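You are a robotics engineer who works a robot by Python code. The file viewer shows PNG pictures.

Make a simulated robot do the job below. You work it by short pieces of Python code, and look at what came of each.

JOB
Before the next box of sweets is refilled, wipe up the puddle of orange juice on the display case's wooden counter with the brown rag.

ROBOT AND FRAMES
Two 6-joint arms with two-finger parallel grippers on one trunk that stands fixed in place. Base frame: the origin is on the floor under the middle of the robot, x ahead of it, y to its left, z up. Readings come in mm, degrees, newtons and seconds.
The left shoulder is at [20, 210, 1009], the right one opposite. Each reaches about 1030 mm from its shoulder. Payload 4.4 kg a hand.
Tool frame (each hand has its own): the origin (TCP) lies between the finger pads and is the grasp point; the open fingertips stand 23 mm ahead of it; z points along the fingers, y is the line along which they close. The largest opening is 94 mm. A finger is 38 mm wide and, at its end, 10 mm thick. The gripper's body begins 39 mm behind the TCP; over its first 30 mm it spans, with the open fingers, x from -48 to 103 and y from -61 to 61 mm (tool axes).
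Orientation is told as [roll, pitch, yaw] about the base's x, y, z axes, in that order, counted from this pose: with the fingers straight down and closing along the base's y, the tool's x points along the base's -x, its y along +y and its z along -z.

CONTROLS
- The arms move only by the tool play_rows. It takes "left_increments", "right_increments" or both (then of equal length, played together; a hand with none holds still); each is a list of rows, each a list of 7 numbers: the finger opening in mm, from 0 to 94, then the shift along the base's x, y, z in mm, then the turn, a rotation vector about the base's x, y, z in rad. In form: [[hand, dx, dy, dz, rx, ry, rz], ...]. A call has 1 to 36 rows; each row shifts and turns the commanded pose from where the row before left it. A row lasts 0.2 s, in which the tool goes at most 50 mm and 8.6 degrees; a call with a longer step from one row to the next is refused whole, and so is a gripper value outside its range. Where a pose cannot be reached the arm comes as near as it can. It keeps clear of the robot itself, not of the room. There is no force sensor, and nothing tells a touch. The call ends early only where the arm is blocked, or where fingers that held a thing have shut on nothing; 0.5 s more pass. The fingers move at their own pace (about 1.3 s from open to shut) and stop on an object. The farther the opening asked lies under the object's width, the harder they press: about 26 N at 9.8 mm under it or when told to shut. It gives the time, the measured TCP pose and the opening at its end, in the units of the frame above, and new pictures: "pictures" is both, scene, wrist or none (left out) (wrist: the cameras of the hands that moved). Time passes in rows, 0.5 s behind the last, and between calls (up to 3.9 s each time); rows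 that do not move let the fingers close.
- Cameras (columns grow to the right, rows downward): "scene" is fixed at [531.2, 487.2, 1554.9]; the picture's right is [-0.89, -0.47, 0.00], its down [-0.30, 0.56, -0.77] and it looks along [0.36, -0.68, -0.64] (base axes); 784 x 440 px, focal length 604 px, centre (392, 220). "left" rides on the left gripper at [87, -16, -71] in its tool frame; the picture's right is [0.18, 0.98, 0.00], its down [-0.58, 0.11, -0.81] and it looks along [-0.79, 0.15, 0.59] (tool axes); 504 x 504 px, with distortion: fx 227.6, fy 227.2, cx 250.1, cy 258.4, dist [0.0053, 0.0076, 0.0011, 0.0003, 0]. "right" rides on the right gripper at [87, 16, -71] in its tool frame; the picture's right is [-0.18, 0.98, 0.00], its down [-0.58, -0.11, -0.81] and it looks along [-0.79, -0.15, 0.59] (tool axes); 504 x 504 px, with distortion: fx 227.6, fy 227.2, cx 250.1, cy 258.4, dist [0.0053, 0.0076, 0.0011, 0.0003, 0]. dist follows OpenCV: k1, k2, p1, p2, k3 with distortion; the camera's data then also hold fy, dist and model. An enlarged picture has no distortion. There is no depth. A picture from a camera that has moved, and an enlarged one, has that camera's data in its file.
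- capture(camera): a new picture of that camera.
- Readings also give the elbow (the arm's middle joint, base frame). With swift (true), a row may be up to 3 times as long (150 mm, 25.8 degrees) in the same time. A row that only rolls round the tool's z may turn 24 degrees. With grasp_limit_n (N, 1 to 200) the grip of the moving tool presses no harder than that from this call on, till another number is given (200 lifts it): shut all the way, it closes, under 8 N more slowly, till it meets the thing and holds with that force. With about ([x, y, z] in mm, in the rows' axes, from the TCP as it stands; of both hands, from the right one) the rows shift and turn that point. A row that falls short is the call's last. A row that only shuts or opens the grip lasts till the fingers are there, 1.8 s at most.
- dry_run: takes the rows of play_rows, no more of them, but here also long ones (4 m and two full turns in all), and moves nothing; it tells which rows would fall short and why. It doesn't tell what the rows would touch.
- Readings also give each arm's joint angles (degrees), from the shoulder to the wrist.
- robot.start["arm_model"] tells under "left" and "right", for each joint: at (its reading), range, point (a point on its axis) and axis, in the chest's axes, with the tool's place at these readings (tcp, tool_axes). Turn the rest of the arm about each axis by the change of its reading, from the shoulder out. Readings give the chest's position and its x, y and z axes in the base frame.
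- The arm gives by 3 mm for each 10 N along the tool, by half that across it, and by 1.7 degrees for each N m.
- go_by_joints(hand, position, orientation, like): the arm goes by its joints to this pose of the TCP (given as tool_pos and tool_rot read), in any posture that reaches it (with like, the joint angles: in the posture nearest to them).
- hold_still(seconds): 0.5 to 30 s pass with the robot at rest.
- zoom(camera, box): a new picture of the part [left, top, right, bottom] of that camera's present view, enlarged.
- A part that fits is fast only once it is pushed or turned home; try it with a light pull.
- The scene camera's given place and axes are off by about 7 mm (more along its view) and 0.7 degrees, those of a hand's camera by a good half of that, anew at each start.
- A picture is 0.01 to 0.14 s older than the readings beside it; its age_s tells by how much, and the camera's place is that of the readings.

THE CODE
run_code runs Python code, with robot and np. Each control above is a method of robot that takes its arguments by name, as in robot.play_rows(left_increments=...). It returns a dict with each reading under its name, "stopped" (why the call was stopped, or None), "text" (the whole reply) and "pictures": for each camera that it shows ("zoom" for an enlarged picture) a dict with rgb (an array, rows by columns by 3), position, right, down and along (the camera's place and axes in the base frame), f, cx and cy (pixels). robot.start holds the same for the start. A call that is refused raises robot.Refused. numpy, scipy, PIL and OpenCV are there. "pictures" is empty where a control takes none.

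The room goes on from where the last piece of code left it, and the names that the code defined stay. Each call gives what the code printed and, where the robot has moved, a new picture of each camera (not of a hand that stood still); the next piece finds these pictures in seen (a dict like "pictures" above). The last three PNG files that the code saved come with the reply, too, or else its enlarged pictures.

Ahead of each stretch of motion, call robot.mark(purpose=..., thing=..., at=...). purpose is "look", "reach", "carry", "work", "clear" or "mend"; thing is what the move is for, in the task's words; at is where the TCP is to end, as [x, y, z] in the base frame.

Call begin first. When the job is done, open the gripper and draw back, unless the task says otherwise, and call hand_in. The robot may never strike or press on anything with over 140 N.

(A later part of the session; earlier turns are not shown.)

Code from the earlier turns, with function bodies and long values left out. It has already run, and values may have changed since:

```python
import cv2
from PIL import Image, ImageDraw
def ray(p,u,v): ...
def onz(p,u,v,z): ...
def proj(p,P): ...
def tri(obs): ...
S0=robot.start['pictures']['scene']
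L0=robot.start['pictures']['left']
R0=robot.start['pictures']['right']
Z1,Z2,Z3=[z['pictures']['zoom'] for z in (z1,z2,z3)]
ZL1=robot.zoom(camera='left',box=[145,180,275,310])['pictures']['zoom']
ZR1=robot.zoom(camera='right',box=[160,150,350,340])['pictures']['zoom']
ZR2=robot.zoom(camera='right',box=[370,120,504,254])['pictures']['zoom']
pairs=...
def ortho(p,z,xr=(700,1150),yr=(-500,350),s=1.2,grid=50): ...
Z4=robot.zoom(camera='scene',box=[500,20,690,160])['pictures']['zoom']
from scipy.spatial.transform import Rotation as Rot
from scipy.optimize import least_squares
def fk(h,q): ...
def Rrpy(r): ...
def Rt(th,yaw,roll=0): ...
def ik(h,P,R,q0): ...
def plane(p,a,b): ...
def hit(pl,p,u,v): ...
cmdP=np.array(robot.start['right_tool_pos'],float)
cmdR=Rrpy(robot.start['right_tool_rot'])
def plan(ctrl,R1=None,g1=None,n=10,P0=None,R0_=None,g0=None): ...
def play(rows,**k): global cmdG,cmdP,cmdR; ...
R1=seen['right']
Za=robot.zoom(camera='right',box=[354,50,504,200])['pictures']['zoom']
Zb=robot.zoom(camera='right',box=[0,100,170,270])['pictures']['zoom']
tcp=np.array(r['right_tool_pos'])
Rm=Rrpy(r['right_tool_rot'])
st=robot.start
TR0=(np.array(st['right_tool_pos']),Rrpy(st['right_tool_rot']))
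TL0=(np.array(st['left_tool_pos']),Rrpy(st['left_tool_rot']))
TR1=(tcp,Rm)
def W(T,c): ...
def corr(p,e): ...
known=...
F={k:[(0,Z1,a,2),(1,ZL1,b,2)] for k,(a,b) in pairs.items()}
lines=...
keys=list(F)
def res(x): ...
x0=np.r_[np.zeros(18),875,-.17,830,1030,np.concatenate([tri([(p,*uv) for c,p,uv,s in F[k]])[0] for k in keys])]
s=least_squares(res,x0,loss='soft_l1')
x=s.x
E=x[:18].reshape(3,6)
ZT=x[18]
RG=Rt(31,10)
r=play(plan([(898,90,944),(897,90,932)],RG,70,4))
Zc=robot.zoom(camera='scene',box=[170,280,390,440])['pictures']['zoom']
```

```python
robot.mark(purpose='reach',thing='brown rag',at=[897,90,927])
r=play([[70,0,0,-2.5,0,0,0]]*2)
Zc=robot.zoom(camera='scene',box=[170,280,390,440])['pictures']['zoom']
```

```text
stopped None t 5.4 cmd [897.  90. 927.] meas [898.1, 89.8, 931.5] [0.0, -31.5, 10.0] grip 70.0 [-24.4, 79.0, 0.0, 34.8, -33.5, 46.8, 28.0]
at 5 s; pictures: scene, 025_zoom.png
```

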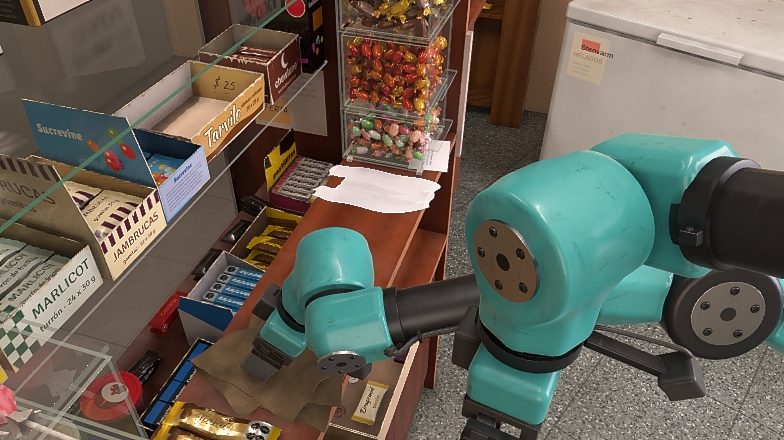

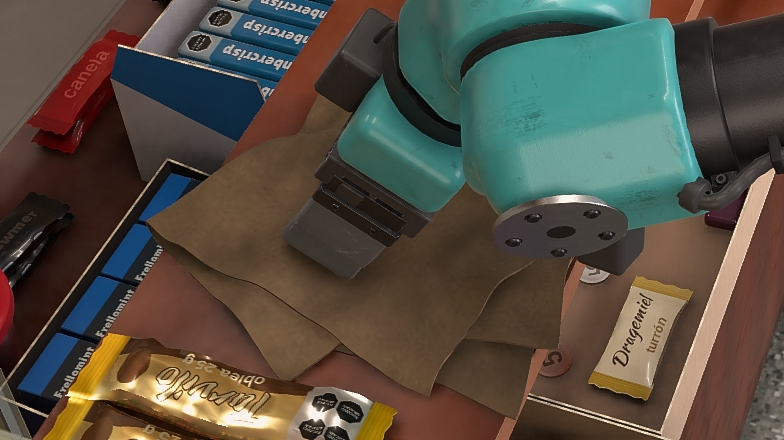

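```python
robot.mark(purpose='reach',thing='brown rag',at=[897,90,929])
r=play([[0,0,0,2,0,0,0],[0,0,0,0,0,0,0]]+[[0,0,0,0,0,0,0]]*4)
Zc=robot.zoom(camera='scene',box=[170,280,390,440])['pictures']['zoom']
Zd=robot.zoom(camera='right',box=[50,0,450,400])['pictures']['zoom']
```

```text
stopped None t 7.4 cmd [897.  90. 929.] meas [898.4, 90.1, 932.2] [0.0, -30.9, 9.9] grip 8.2 [-24.4, 79.7, 0.0, 32.9, -32.6, 48.2, 27.0]
at 7 s; pictures: scene, right, 028_zoom.png, 029_zoom.png
```

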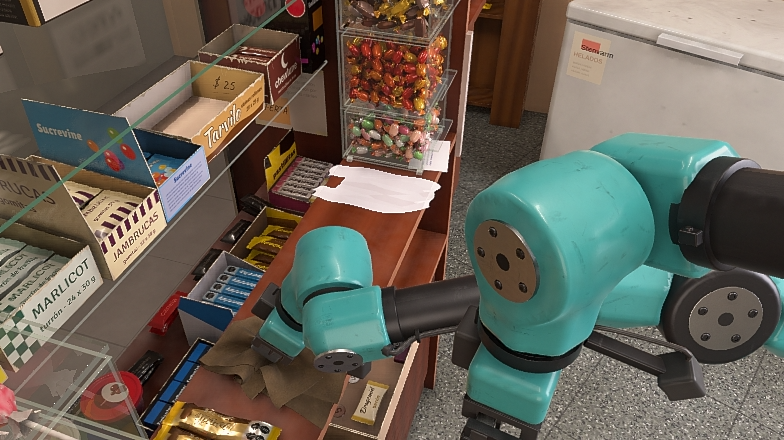

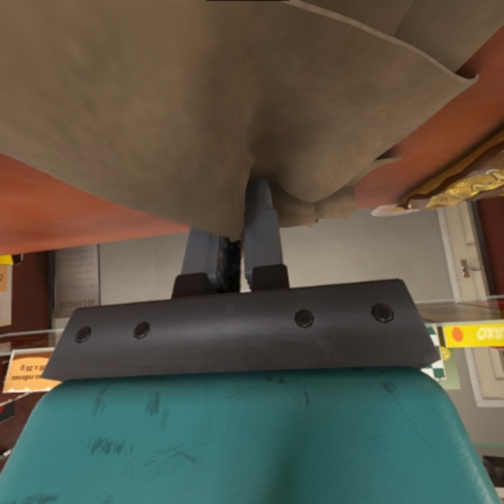

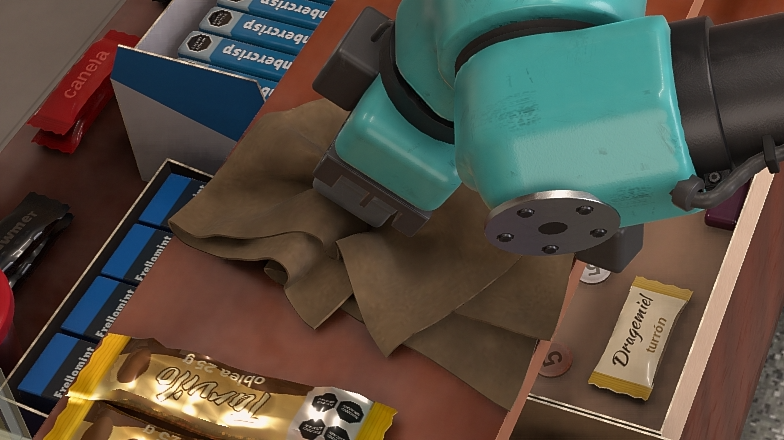

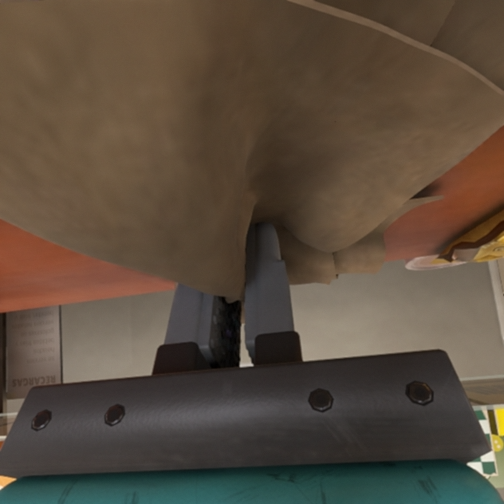

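```python
robot.mark(purpose='carry',thing='brown rag',at=[910,0,931])
r=play(plan([(898,80,942),(908,15,942),(910,0,931)],RG,0,7))
Zc=robot.zoom(camera='scene',box=[190,190,450,400])['pictures']['zoom']
```

```text
stopped None t 9.2 cmd [910.  -0. 931.] meas [911.6, 0.5, 932.8] [0.1, -30.9, 9.8] grip 7.7 [-18.7, 72.9, 0.0, 43.5, -32.5, 42.2, 23.7]
at 9 s; pictures: scene, right, 032_zoom.png
```

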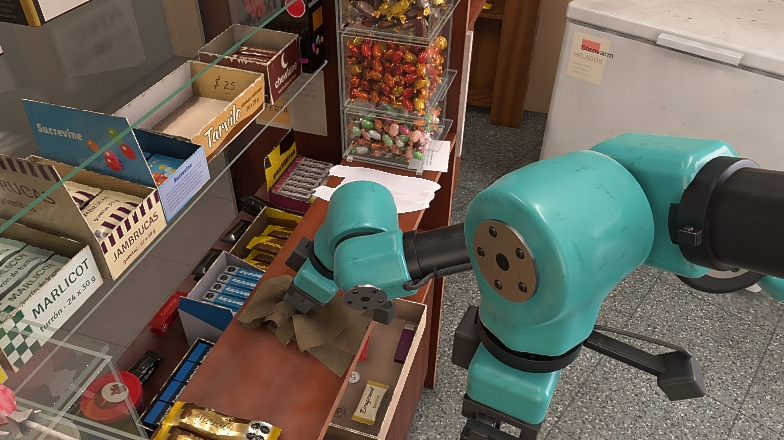

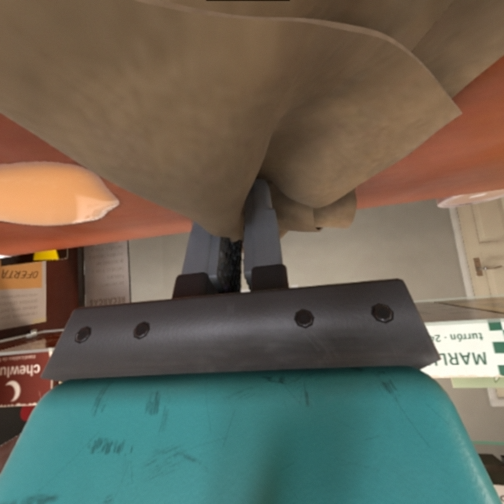

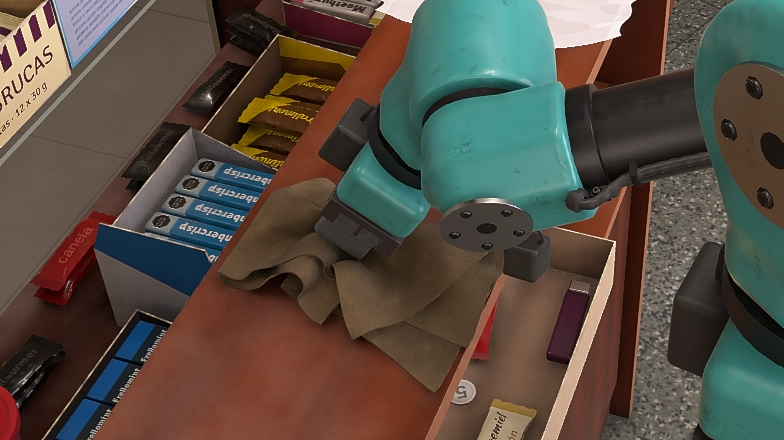

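```python
robot.mark(purpose='work',thing='puddle of orange juice',at=[936,-160,931])
r=play(plan([(936,-160,930.5)],RG,0,24))
Zc=robot.zoom(camera='scene',box=[230,140,490,350])['pictures']['zoom']
```

```text
stopped None t 14.3 cmd [ 936.  -160.   930.5] meas [936.4, -159.4, 933.0] [0.3, -31.0, 9.8] grip 7.7 [-8.5, 70.4, 0.0, 39.3, -23.9, 43.5, 6.7]
at 14 s; pictures: scene, right, 035_zoom.png
```

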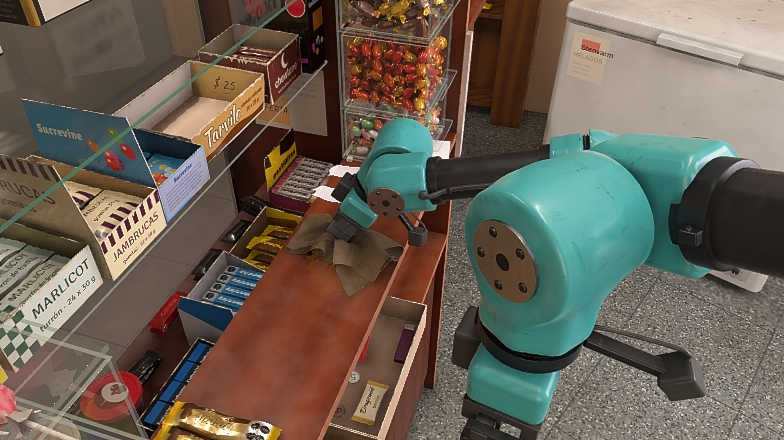

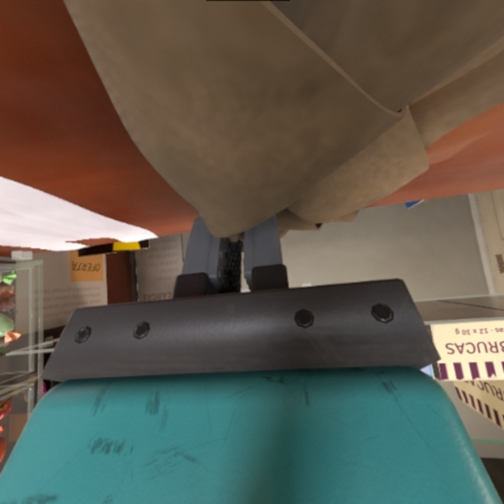

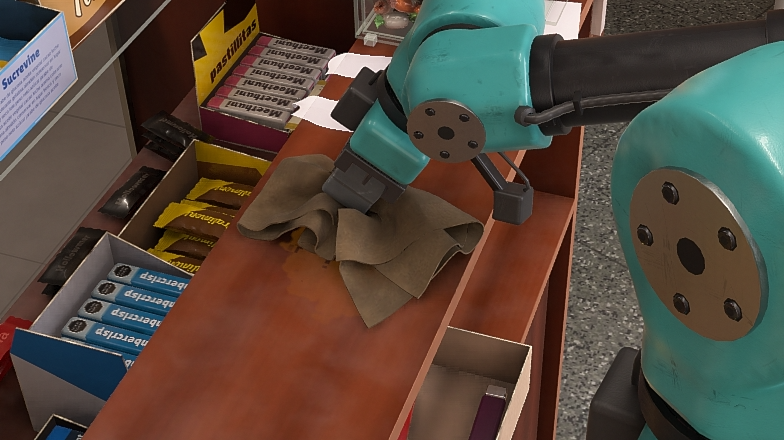

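```python
Ze=robot.zoom(camera='scene',box=[275,220,405,300])['pictures']['zoom']
Image.fromarray(Ze['rgb']).save('a.png')
ortho(corr(Ze,E[0]),ZT,(820,1040),(-220,0),3.5).save('o2.png')
Zf=robot.zoom(camera='left',box=[10,190,110,290])['pictures']['zoom']
Image.fromarray(Zf['rgb']).save('b.png')
```

```text
at 14 s; pictures: a.png, o2.png, b.png
```

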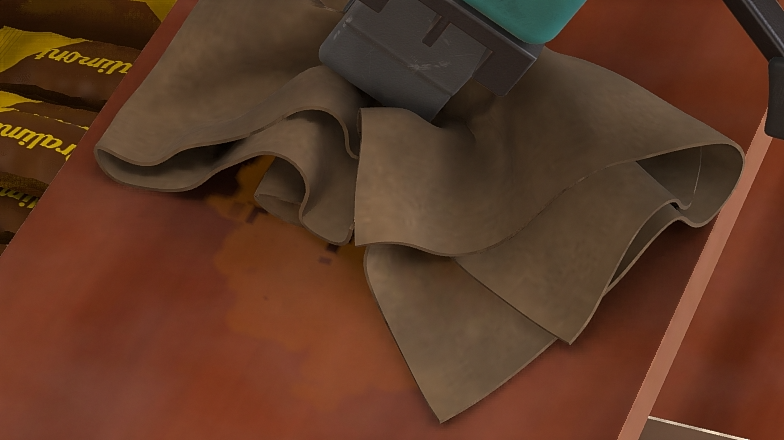

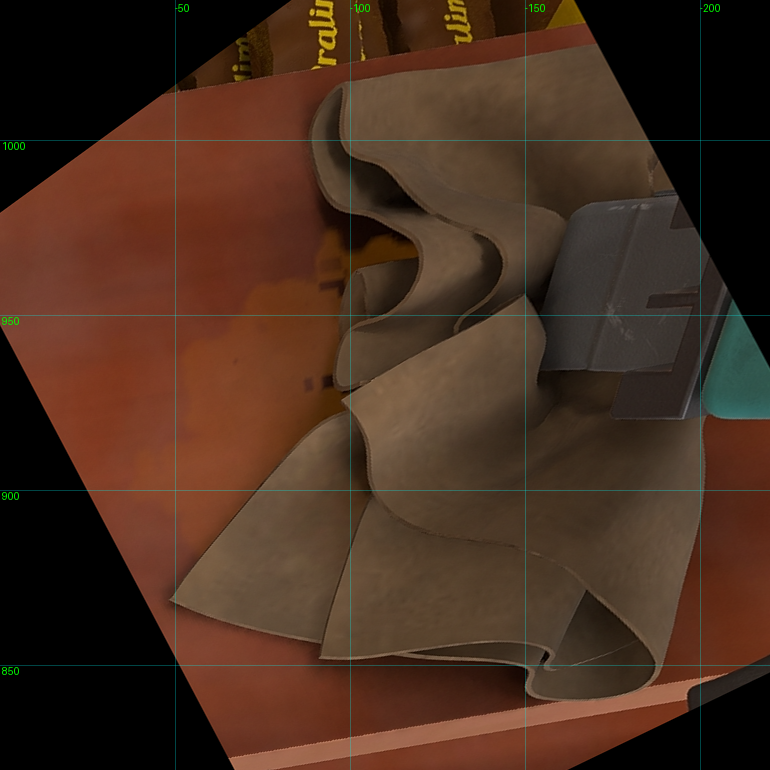

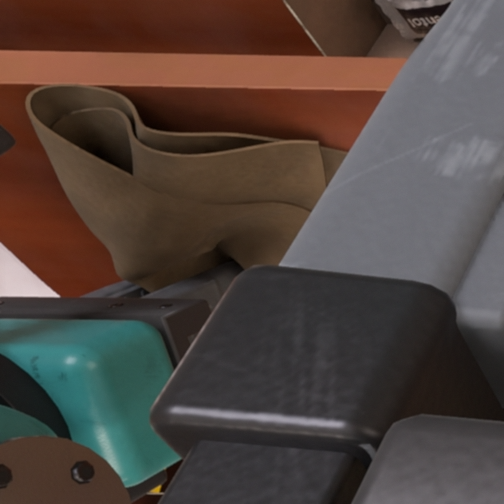

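```python
def lane(y,o,z=930.5): return np.array([910-0.165*y+o,y,z])
RG=Rt(35,10)
rows=plan([lane(-180,28),lane(-140,28),lane(-60,28),lane(-10,28),lane(-15,0)],RG,0,20)
# do the small extra tilt early in the stroke
rv=np.sum([w[4:] for w in rows],0)
for i,w in enumerate(rows): w[4:]=list(map(float,rv/5)) if i<5 else [0.,0.,0.]
d=robot.dry_run(right_increments=rows)['text'];print(d)
if 'every row' in d:
    robot.mark(purpose='work',thing='puddle of orange juice',at=[912,-15,931])
    r=play(rows)
    Zc=robot.zoom(camera='scene',box=[230,170,490,380])['pictures']['zoom']
    Zg=robot.zoom(camera='right',box=[0,80,200,280])['pictures']['zoom']
    Zf=robot.zoom(camera='left',box=[10,190,110,290])['pictures']['zoom']
```

```text
every row is in reach
stopped None t 18.5 cmd [912.5 -15.  930.5] meas [914.3, -14.1, 933.0] [-0.3, -35.3, 10.1] grip 7.2 [-17.3, 69.8, 0.0, 51.4, -39.2, 33.8, 29.4]
at 19 s; pictures: scene, right, 041_zoom.png, 042_zoom.png, 043_zoom.png
```

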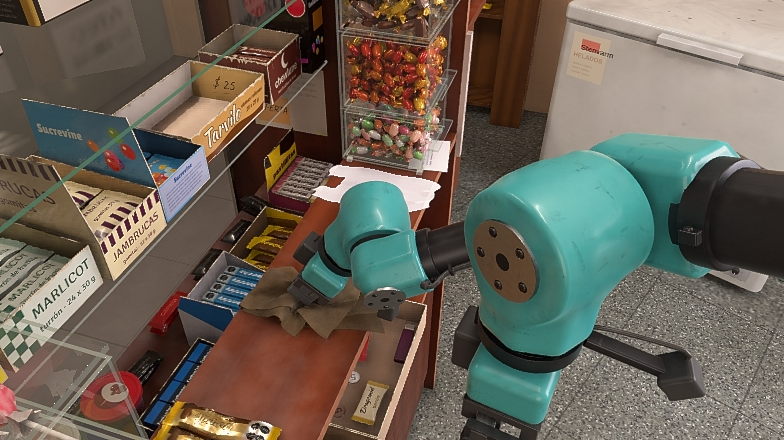

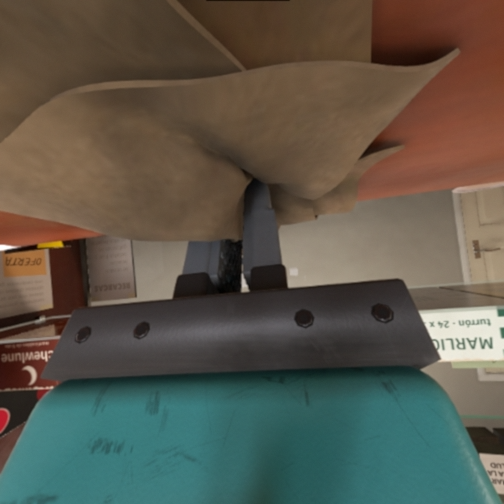

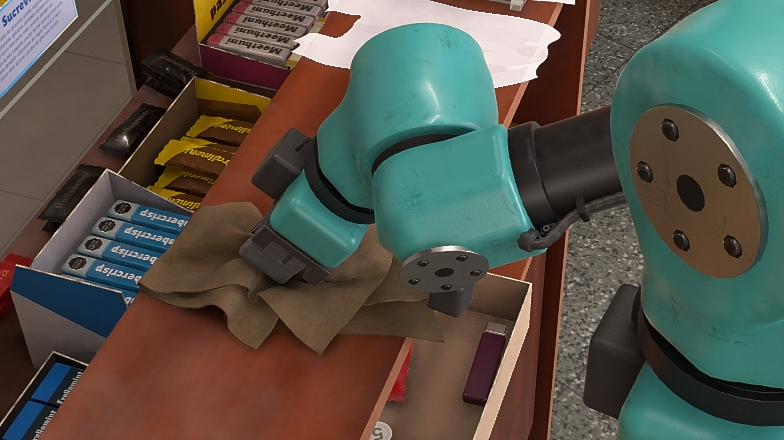

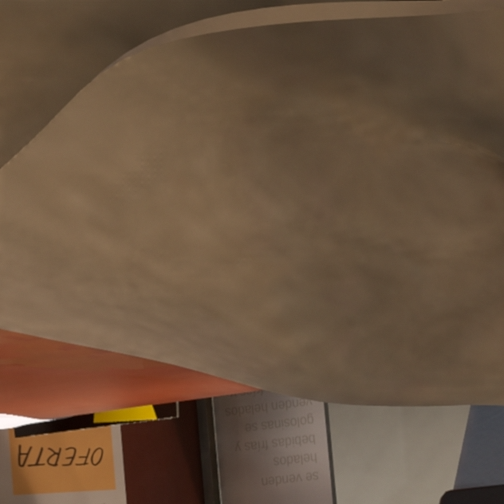

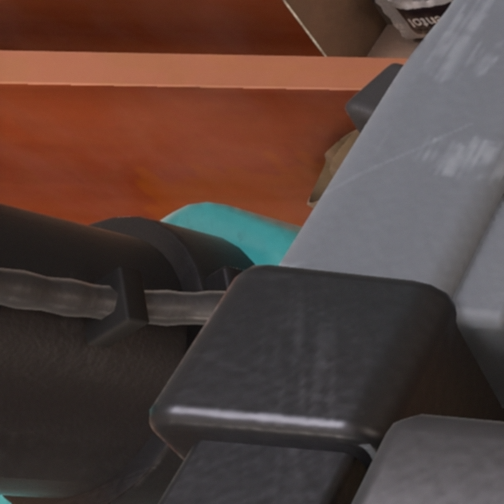

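```python
RG=Rt(31,10)
rows=plan([lane(-15,-22),lane(-60,-20),lane(-130,-20),lane(-165,-18),lane(-172,-5)],RG,0,20)
rv=np.sum([w[4:] for w in rows],0)
for i,w in enumerate(rows): w[4:]=list(map(float,rv/5)) if i<5 else [0.,0.,0.]
robot.mark(purpose='work',thing='puddle of orange juice',at=[933,-172,931])
r=play(rows)
Ze=robot.zoom(camera='scene',box=[265,215,415,315])['pictures']['zoom']
Image.fromarray(Ze['rgb']).save('a.png')
ortho(corr(Ze,E[0]),ZT,(800,1040),(-220,40),3).save('o2.png')
Zf=robot.zoom(camera='left',box=[10,190,110,290])['pictures']['zoom']
Image.fromarray(Zf['rgb']).save('b.png')
```

```text
stopped None t 22.8 cmd [ 933.4 -172.   930.5] meas [930.9, -171.1, 932.2] [0.1, -31.0, 10.0] grip 7.2 [-7.8, 68.6, 0.0, 42.7, -24.3, 41.9, 6.7]
at 23 s; pictures: scene, right, a.png, o2.png, b.png
```

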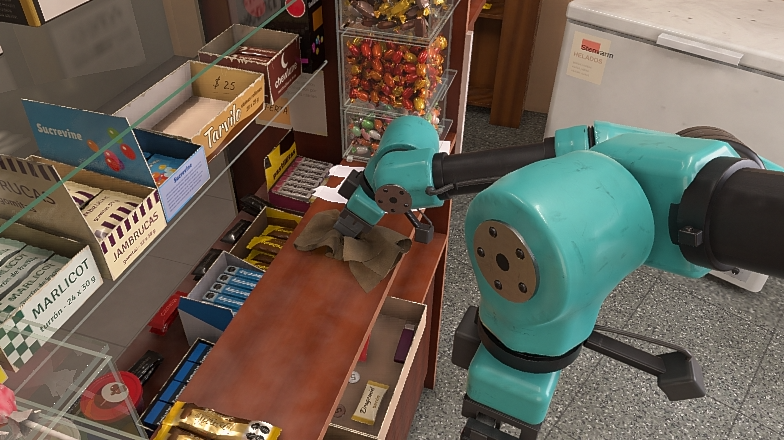

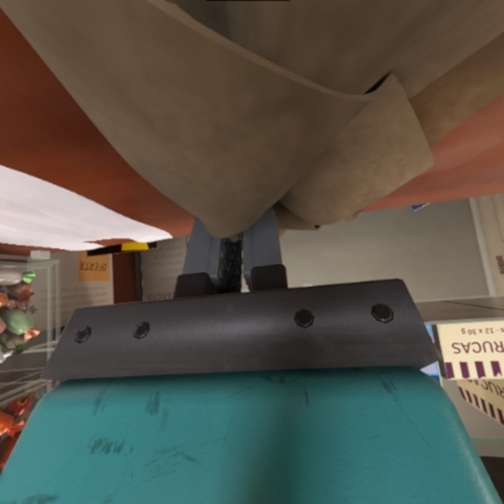

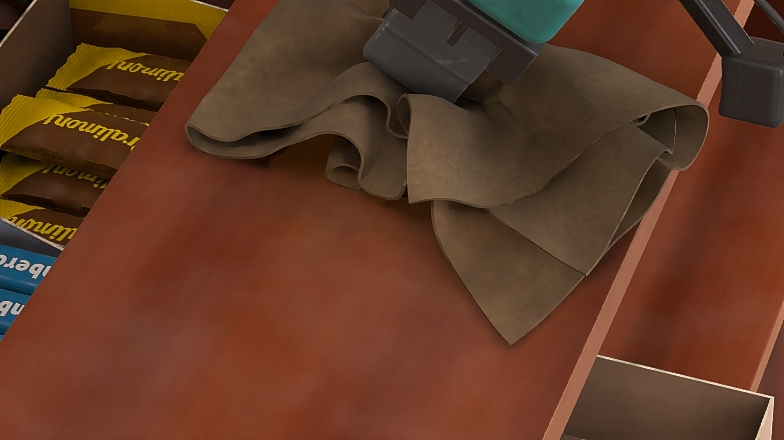

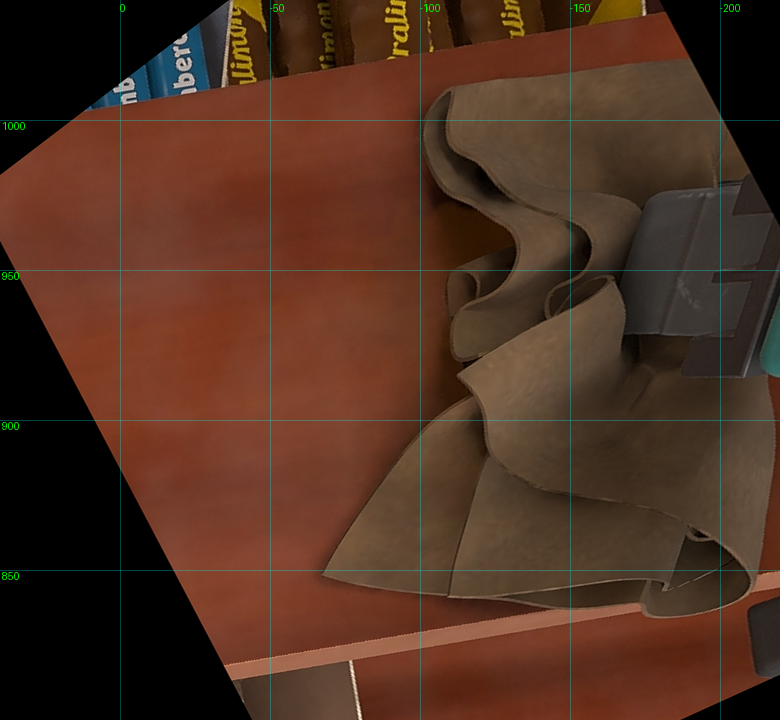

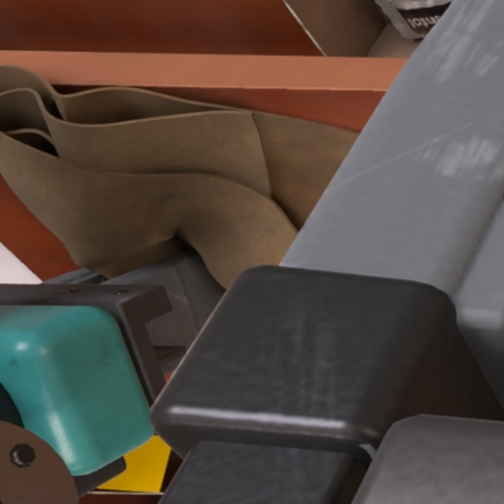

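```python
def oarr(p,xr=(800,1060),yr=(-250,50),s=2.5):
    return np.asarray(ortho(corr(p,E[0]),ZT,xr,yr,s,grid=5000)).astype(float)
def feat(a):
    a=cv2.GaussianBlur(a,(0,0),1.5)+2;return (a[...,1]-a[...,2])/a[...,0]
def show(ps,name):
    ims=[cv2.applyColorMap(np.clip((feat(oarr(p))-0.05)/0.3*255,0,255).astype('u1'),cv2.COLORMAP_TURBO)[...,::-1] for p in ps]
    Image.fromarray(np.hstack(ims)).save(name)
show([Z3,Ze],'d.png')
Zh=robot.zoom(camera='scene',box=[290,230,370,280])['pictures']['zoom']
a=Zh['rgb'].astype(float);Image.fromarray(np.clip((a/160)**.7*255,0,255).astype('u1')).save('e.png')
```

```text
at 23 s; pictures: d.png, e.png
```

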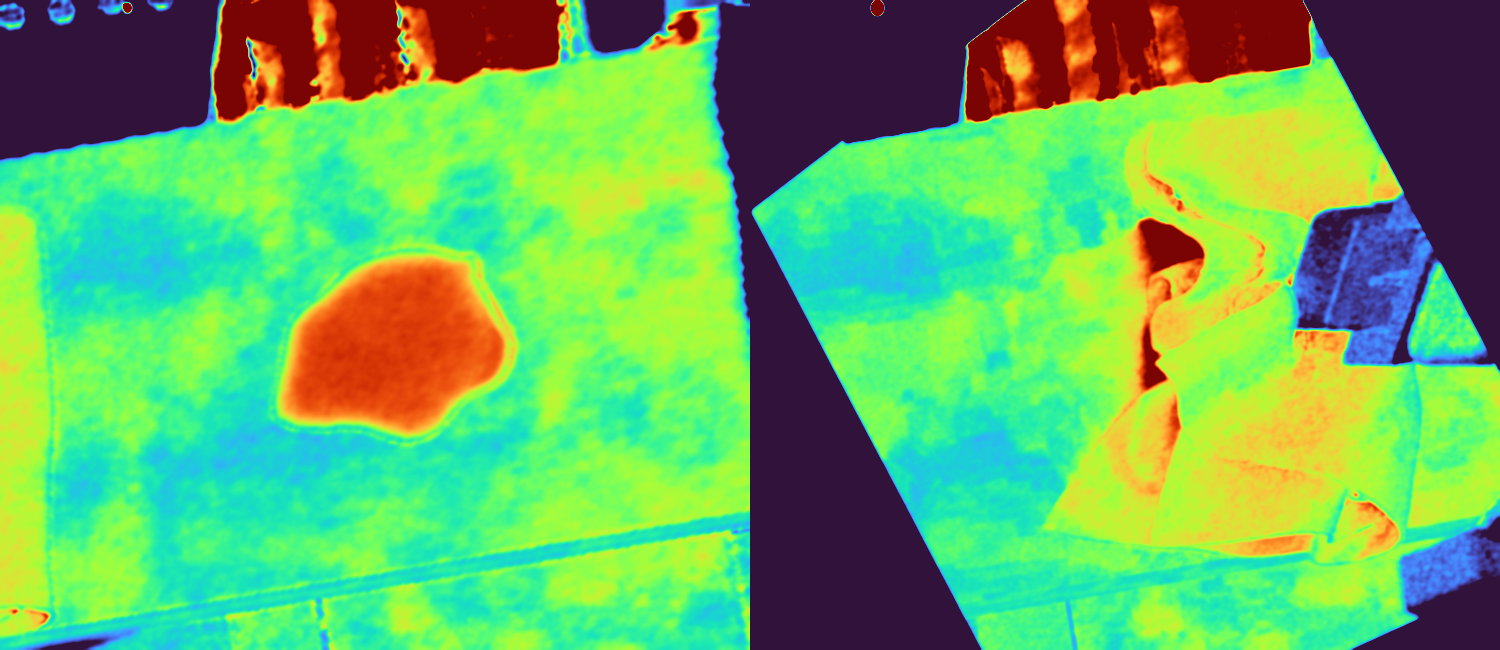

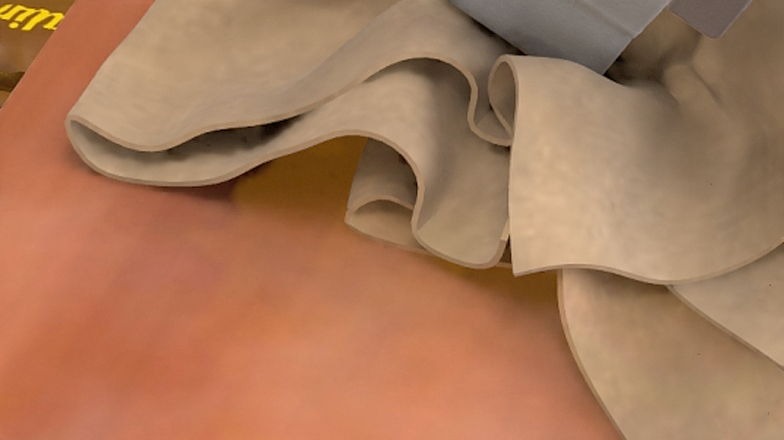

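```python
from scipy.interpolate import CubicSpline
def spline_rows(pts,ths,n,g=0,ramp=3):
    pts=np.array([cmdP]+list(pts),float);u=np.r_[0,np.cumsum(np.linalg.norm(np.diff(pts,axis=0),axis=1))]
    cs=CubicSpline(u,pts,bc_type='natural')
    w=np.minimum(1,np.minimum(np.arange(n)+1,n-np.arange(n))/ramp);s=np.r_[0,np.cumsum(w)]/w.sum()*u[-1]
    P=cs(s);T=np.interp(s,u,ths);rows=[];Rp=cmdR
    for i in range(n):
        Rn=Rt(T[i+1],10);rows.append([float(g),*map(float,P[i+1]-P[i]),*map(float,Rot.from_matrix(Rn@Rp.T).as_rotvec())]);Rp=Rn
    return rows,P
pts=[lane(-174,12),lane(-158,28),lane(-120,33),lane(-75,31),lane(-48,26),lane(-40,16),lane(-52,9),lane(-90,10),lane(-140,12),lane(-180,10)]
rows,P=spline_rows(pts,[31,34,36,36,35,34,33,33,33,33,33],34)
print(P.round()[::2])
d=robot.dry_run(right_increments=rows)['text'];print(d)
if 'every row' in d:
    robot.mark(purpose='work',thing='puddle of orange juice',at=[950,-180,931])
    r=play(rows)
    Ze2=robot.zoom(camera='scene',box=[265,215,415,315])['pictures']['zoom']
    Image.fromarray(Ze2['rgb']).save('a.png');show([Ze,Ze2],'d.png')
    Zh=robot.zoom(camera='scene',box=[285,222,375,280])['pictures']['zoom']
    a=Zh['rgb'].astype(float);Image.fromarray(np.clip((a/160)**.7*255,0,255).astype('u1')).save('e.png')
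```

```text
[[ 933. -172.  930.]
 [ 943. -174.  930.]
 [ 959. -167.  930.]
 [ 966. -148.  930.]
 [ 965. -129.  930.]
 [ 960. -110.  930.]
 [ 956.  -91.  930.]
 [ 953.  -72.  930.]
 [ 948.  -54.  930.]
 [ 933.  -40.  930.]
 [ 927.  -58.  930.]
 [ 930.  -77.  930.]
 [ 936.  -94.  930.]
 [ 941. -113.  930.]
 [ 944. -132.  930.]
 [ 947. -151.  930.]
 [ 949. -170.  930.]
 [ 950. -180.  930.]]
every row is in reach
stopped None t 30.1 cmd [ 949.7 -180.   930.5] meas [948.3, -179.6, 932.4] [0.3, -33.3, 9.7] grip 7.0 [-7.1, 72.3, 0.0, 34.1, -22.1, 43.8, 3.4]
at 30 s; pictures: scene, right, a.png, d.png, e.png
```

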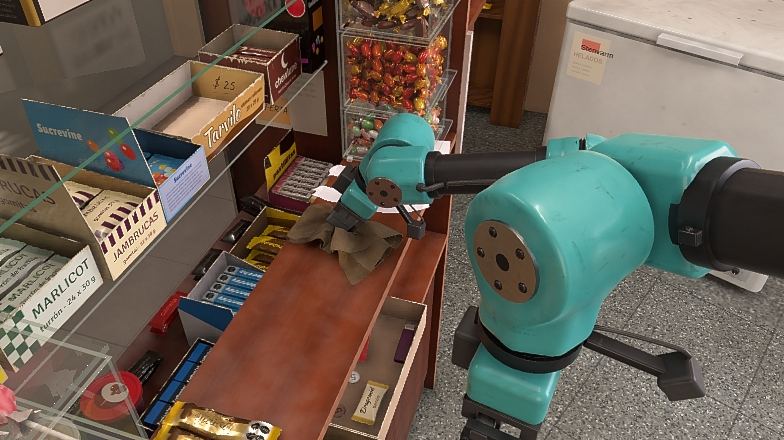

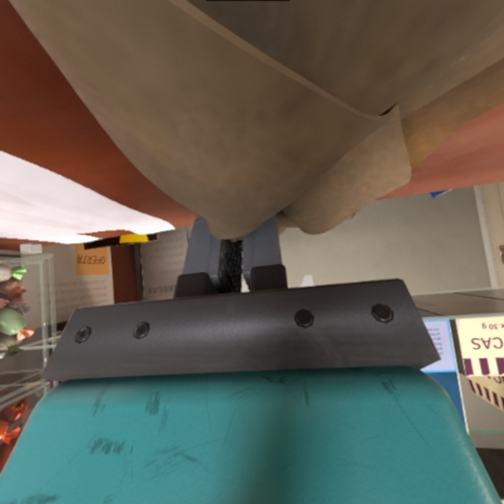

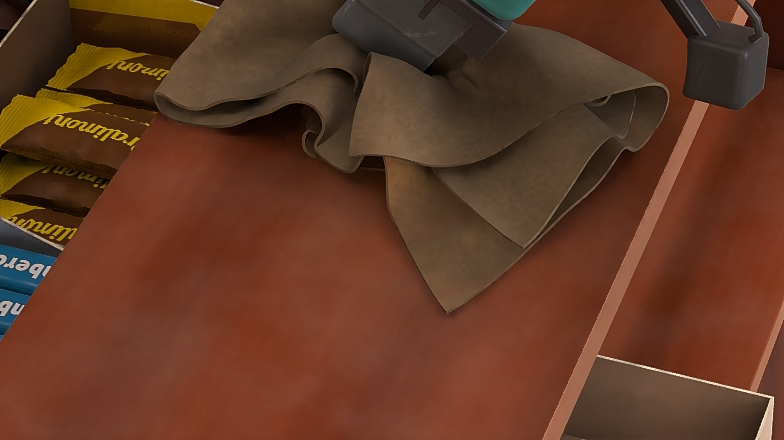

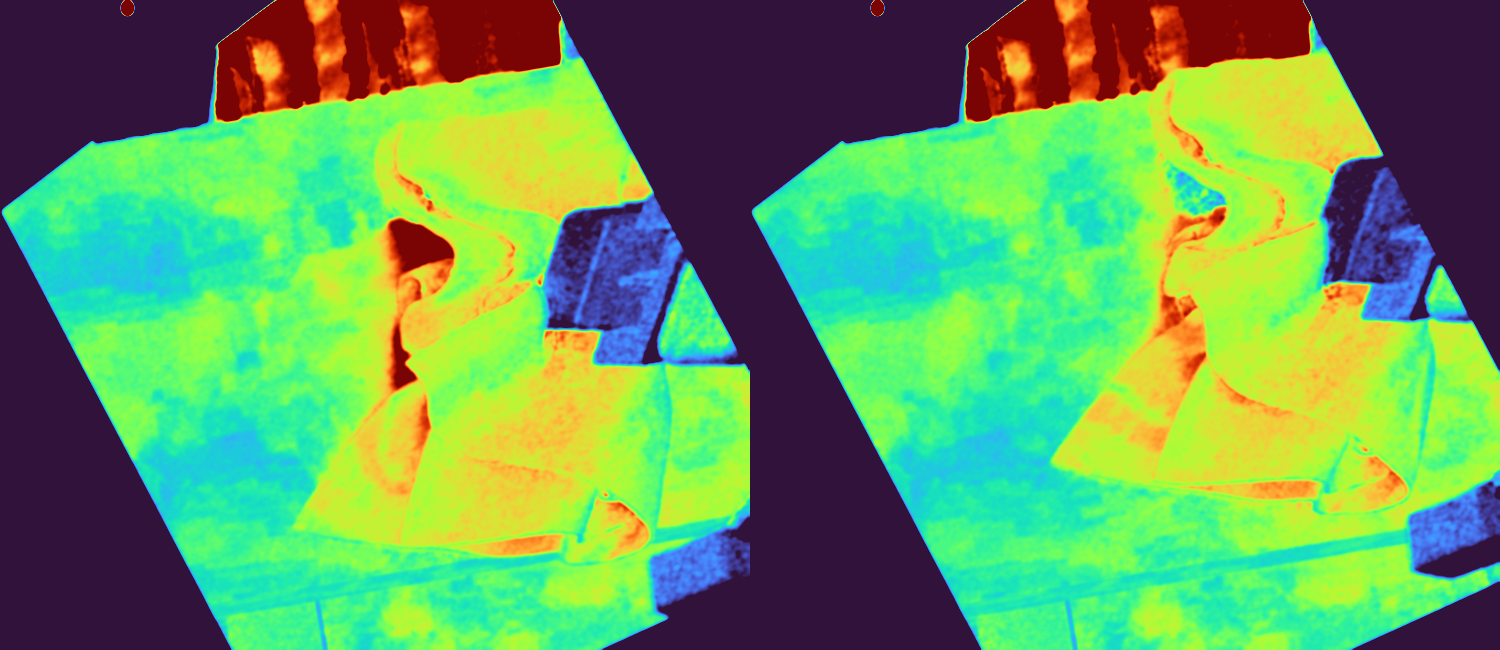

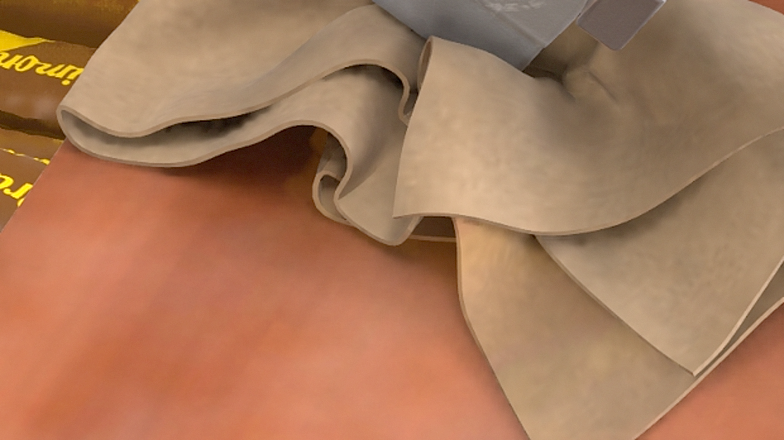

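```python
pts=[lane(-180,-8),lane(-160,-21),lane(-125,-19),lane(-100,2),lane(-118,24),lane(-155,27),lane(-178,16),lane(-172,3),lane(-140,1),lane(-80,2),lane(-15,5)]
rows,P=spline_rows(pts,[33,32,31,31,33,35,36,34,33,32,31,31],36)
print(P.round()[::2])
d=robot.dry_run(right_increments=rows)['text'];print(d)
if 'every row' in d:
    robot.mark(purpose='work',thing='puddle of orange juice',at=[917,-15,931])
    r=play(rows)
    Zc=robot.zoom(camera='scene',box=[230,160,490,370])['pictures']['zoom']
    Zg=robot.zoom(camera='right',box=[0,80,200,280])['pictures']['zoom']
    Zf=robot.zoom(camera='left',box=[0,190,100,290])['pictures']['zoom']
```

```text
[[ 950. -180.  930.]
 [ 938. -181.  930.]
 [ 921. -170.  930.]
 [ 912. -149.  930.]
 [ 911. -127.  930.]
 [ 921. -104.  930.]
 [ 939. -103.  930.]
 [ 956. -122.  930.]
 [ 962. -142.  930.]
 [ 962. -167.  930.]
 [ 948. -177.  930.]
 [ 935. -159.  930.]
 [ 934. -135.  930.]
 [ 932. -113.  930.]
 [ 927.  -92.  930.]
 [ 924.  -70.  930.]
 [ 921.  -48.  930.]
 [ 918.  -26.  930.]
 [ 917.  -15.  930.]]
every row is in reach
stopped None t 37.5 cmd [917.5 -15.  930.5] meas [918.4, -17.1, 932.3] [0.0, -31.3, 10.0] grip 7.0 [-17.5, 73.4, 0.0, 41.3, -31.4, 42.8, 21.1]
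at 38 s; pictures: scene, right, 057_zoom.png, 058_zoom.png, 059_zoom.png
```

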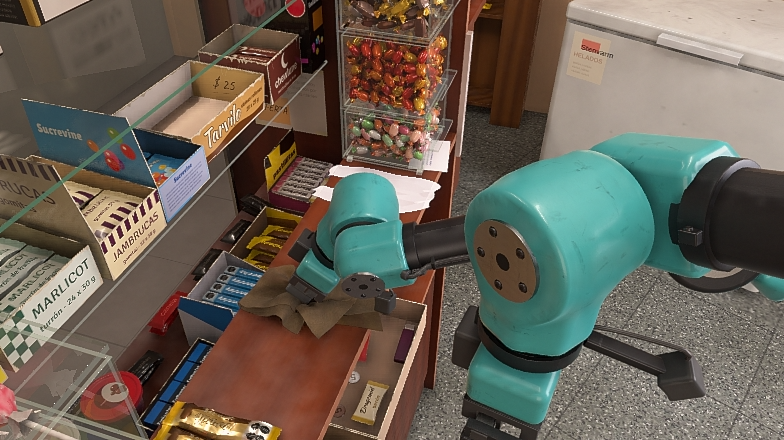

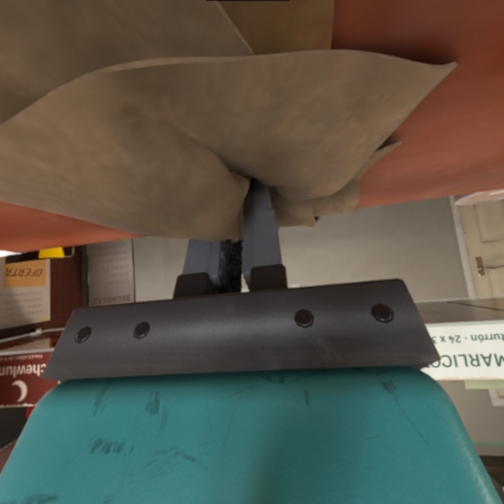

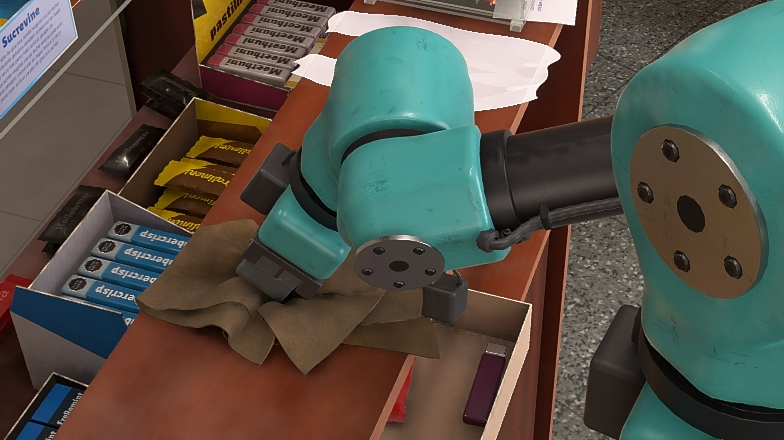

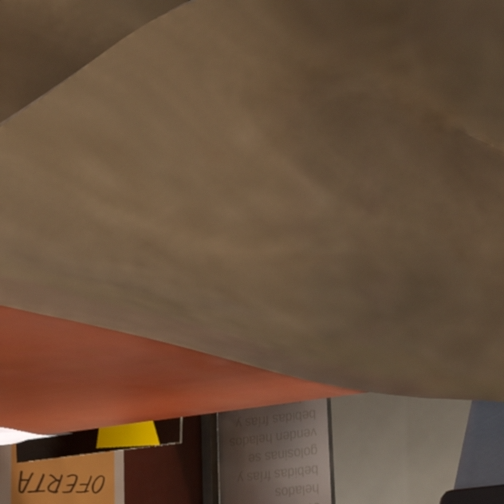

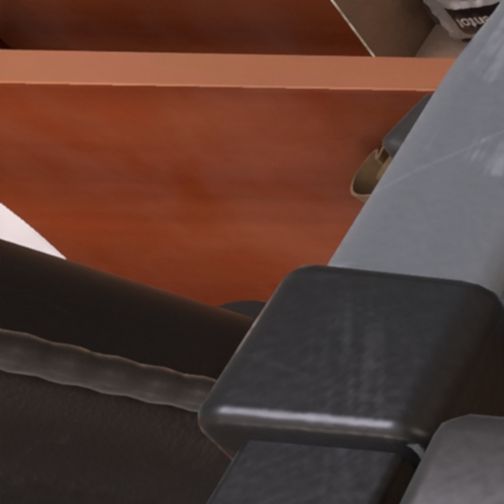

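```python
robot.mark(purpose='carry',thing='brown rag',at=[903,88,934])
r=play(plan([lane(-5,6,944),lane(75,8,944),lane(88,8,934)],Rt(31,10),0,8))
Zc=robot.zoom(camera='scene',box=[170,240,430,440])['pictures']['zoom']
Zg=robot.zoom(camera='right',box=[0,140,140,280])['pictures']['zoom']
Zf=robot.zoom(camera='left',box=[0,190,100,290])['pictures']['zoom']
```

```text
stopped None t 39.4 cmd [903.5  88.  934. ] meas [903.2, 87.0, 935.2] [0.1, -31.3, 10.0] grip 7.0 [-24.2, 81.1, 0.0, 29.2, -31.5, 49.9, 25.1]
at 40 s; pictures: scene, right, 062_zoom.png, 063_zoom.png, 064_zoom.png
```

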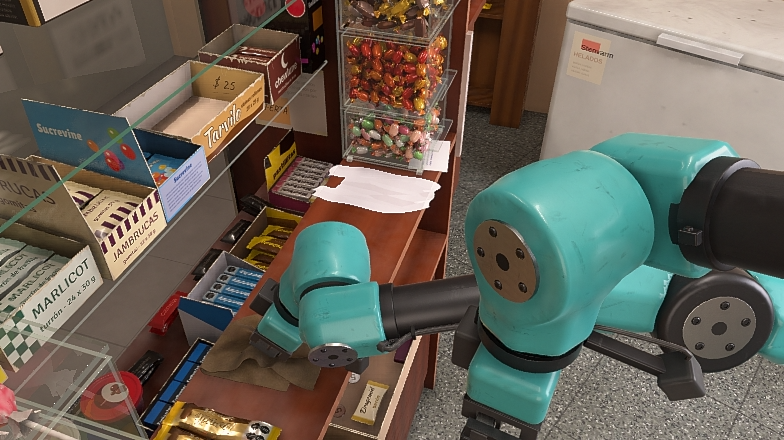

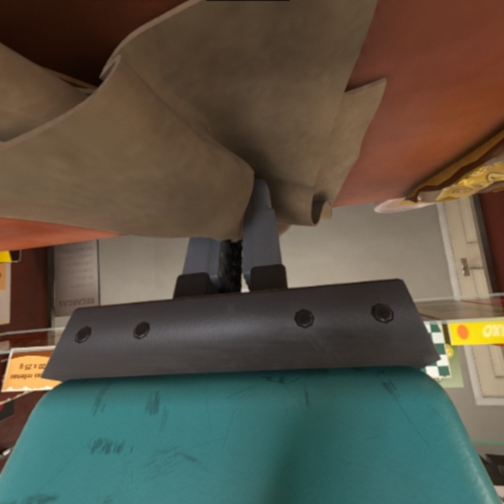

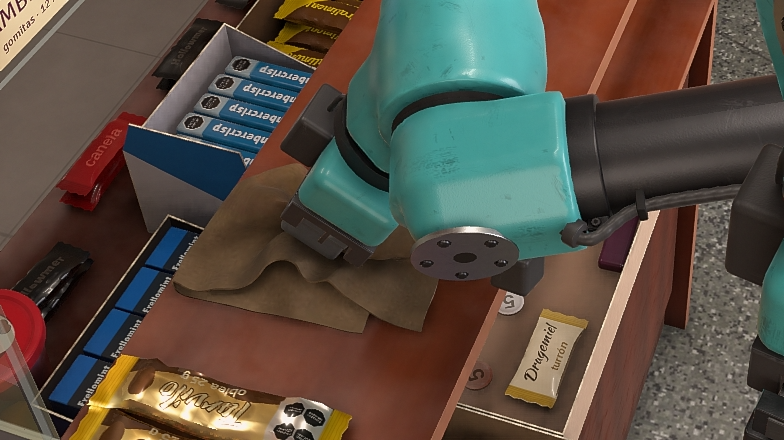

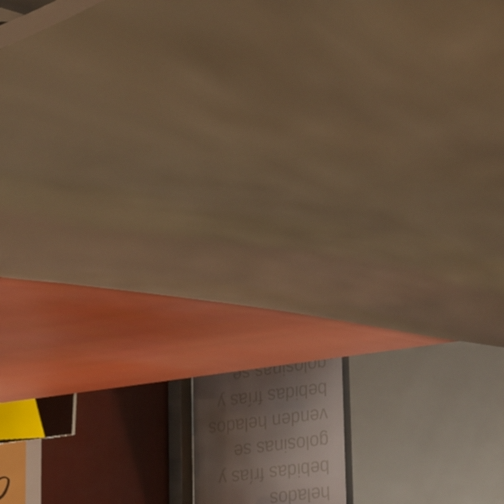

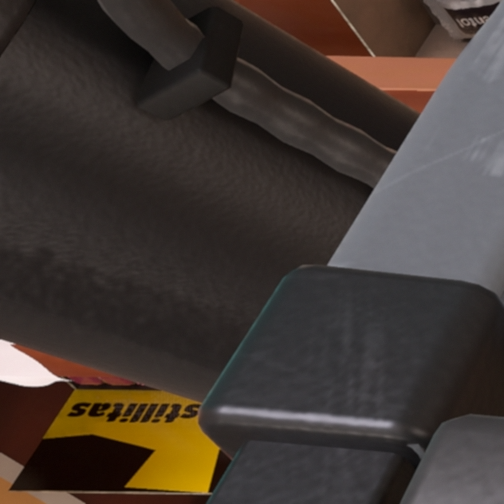

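```python
robot.mark(purpose='clear',thing='brown rag',at=[730,-50,1080])
rows=[[55,0,0,0,0,0,0]]+plan([(893,86,1020),(830,50,1070),(730,-50,1080)],Rt(8,5),94,13)
for w in rows[1:4]: w[0]=55.
# keep the tilt until the hand is up, as the arm is near full stretch
rv=np.sum([w[4:] for w in rows],0);k=np.array([0,0,0,0,1,2,3,3,3,3,3,2,2,1.]);k/=k.sum()
for w,f in zip(rows,k): w[4:]=list(map(float,rv*f))
d=robot.dry_run(right_increments=rows)['text'];print(d)
if 'every row' in d:
    r=play(rows)
    Zend=robot.zoom(camera='scene',box=[270,150,470,300])['pictures']['zoom']
    Zend3=robot.zoom(camera='scene',box=[100,100,500,440])['pictures']['zoom']
    Image.fromarray(Zend['rgb']).save('a.png');Image.fromarray(Zend3['rgb']).save('b.png');show([Z2,Zend],'d.png')
```

```text
every row is in reach
stopped None t 47.6 cmd [ 730.  -50. 1080.] meas [732.1, -48.6, 1078.5] [0.1, -8.3, 5.0] grip 94.1 [-23.8, 45.8, 0.0, 73.3, -23.6, 62.9, 28.6]
at 48 s; pictures: scene, right, a.png, b.png, d.png
```

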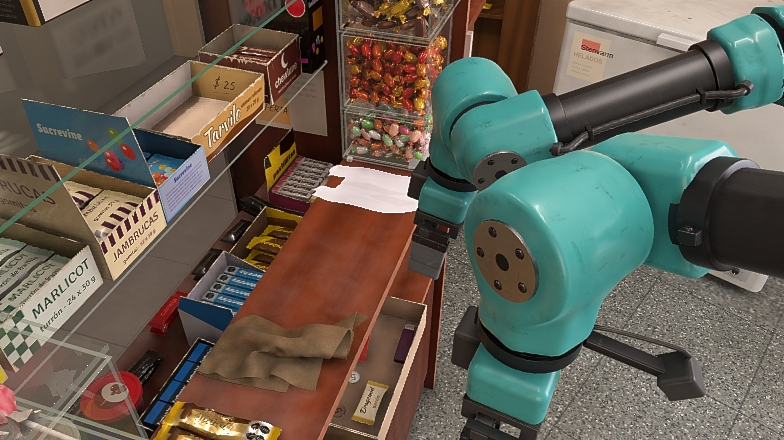

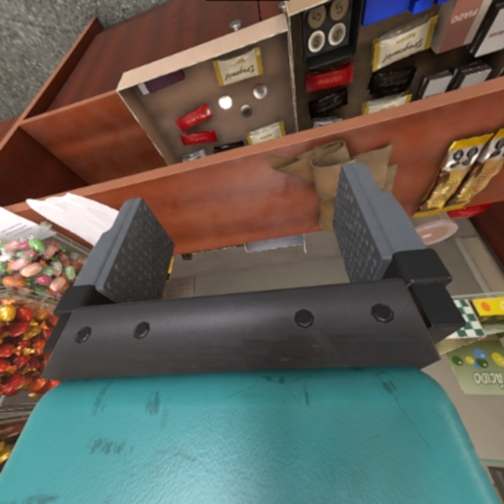

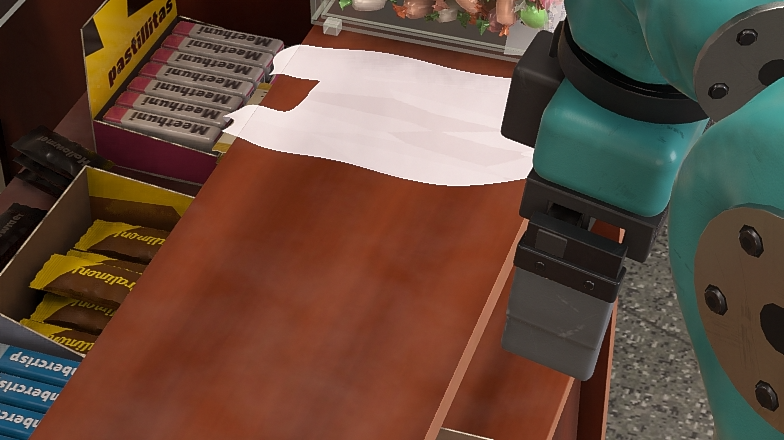

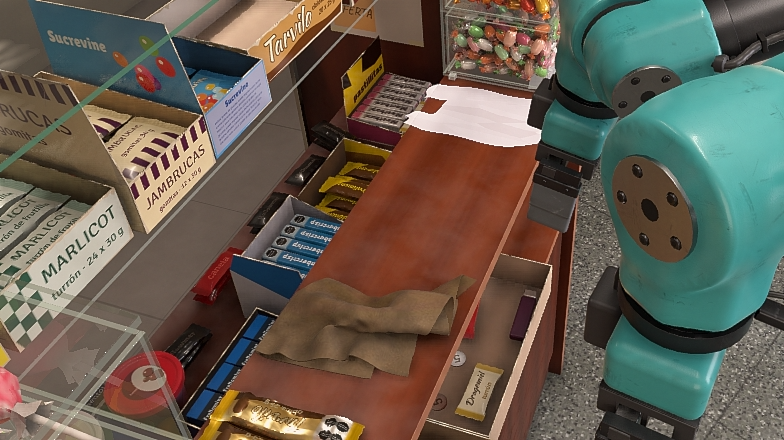

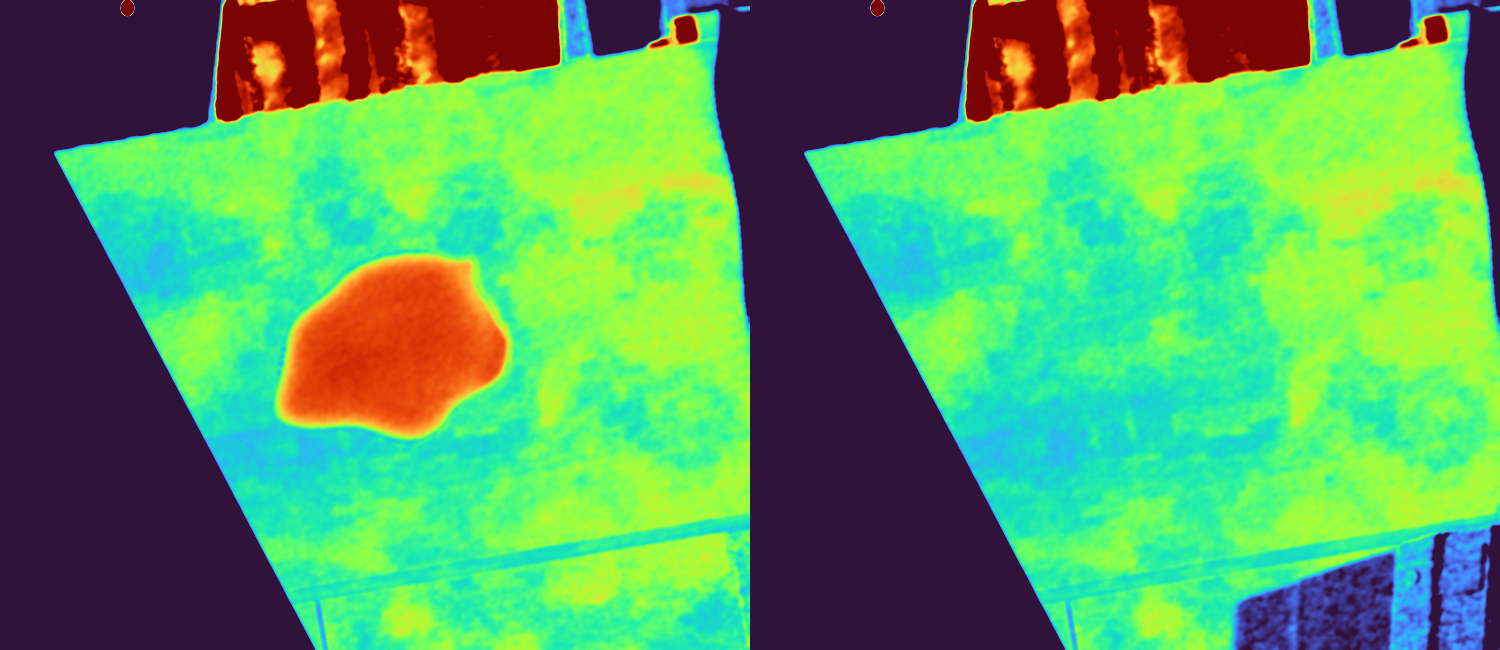

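```python
def dif(a,b,g): return np.clip(128+g*cv2.GaussianBlur(a['rgb'].astype('f4')-b['rgb'].astype('f4'),(0,0),2),0,255).astype('u1')
Image.fromarray(np.vstack([dif(Zend,Z2,12),dif(seen['scene'],S0,4)])).save('d.png')
Zg=robot.zoom(camera='right',box=[130,110,330,310])['pictures']['zoom'];Image.fromarray(Zg['rgb']).save('a.png')
```

```text
at 48 s; pictures: d.png, a.png
```

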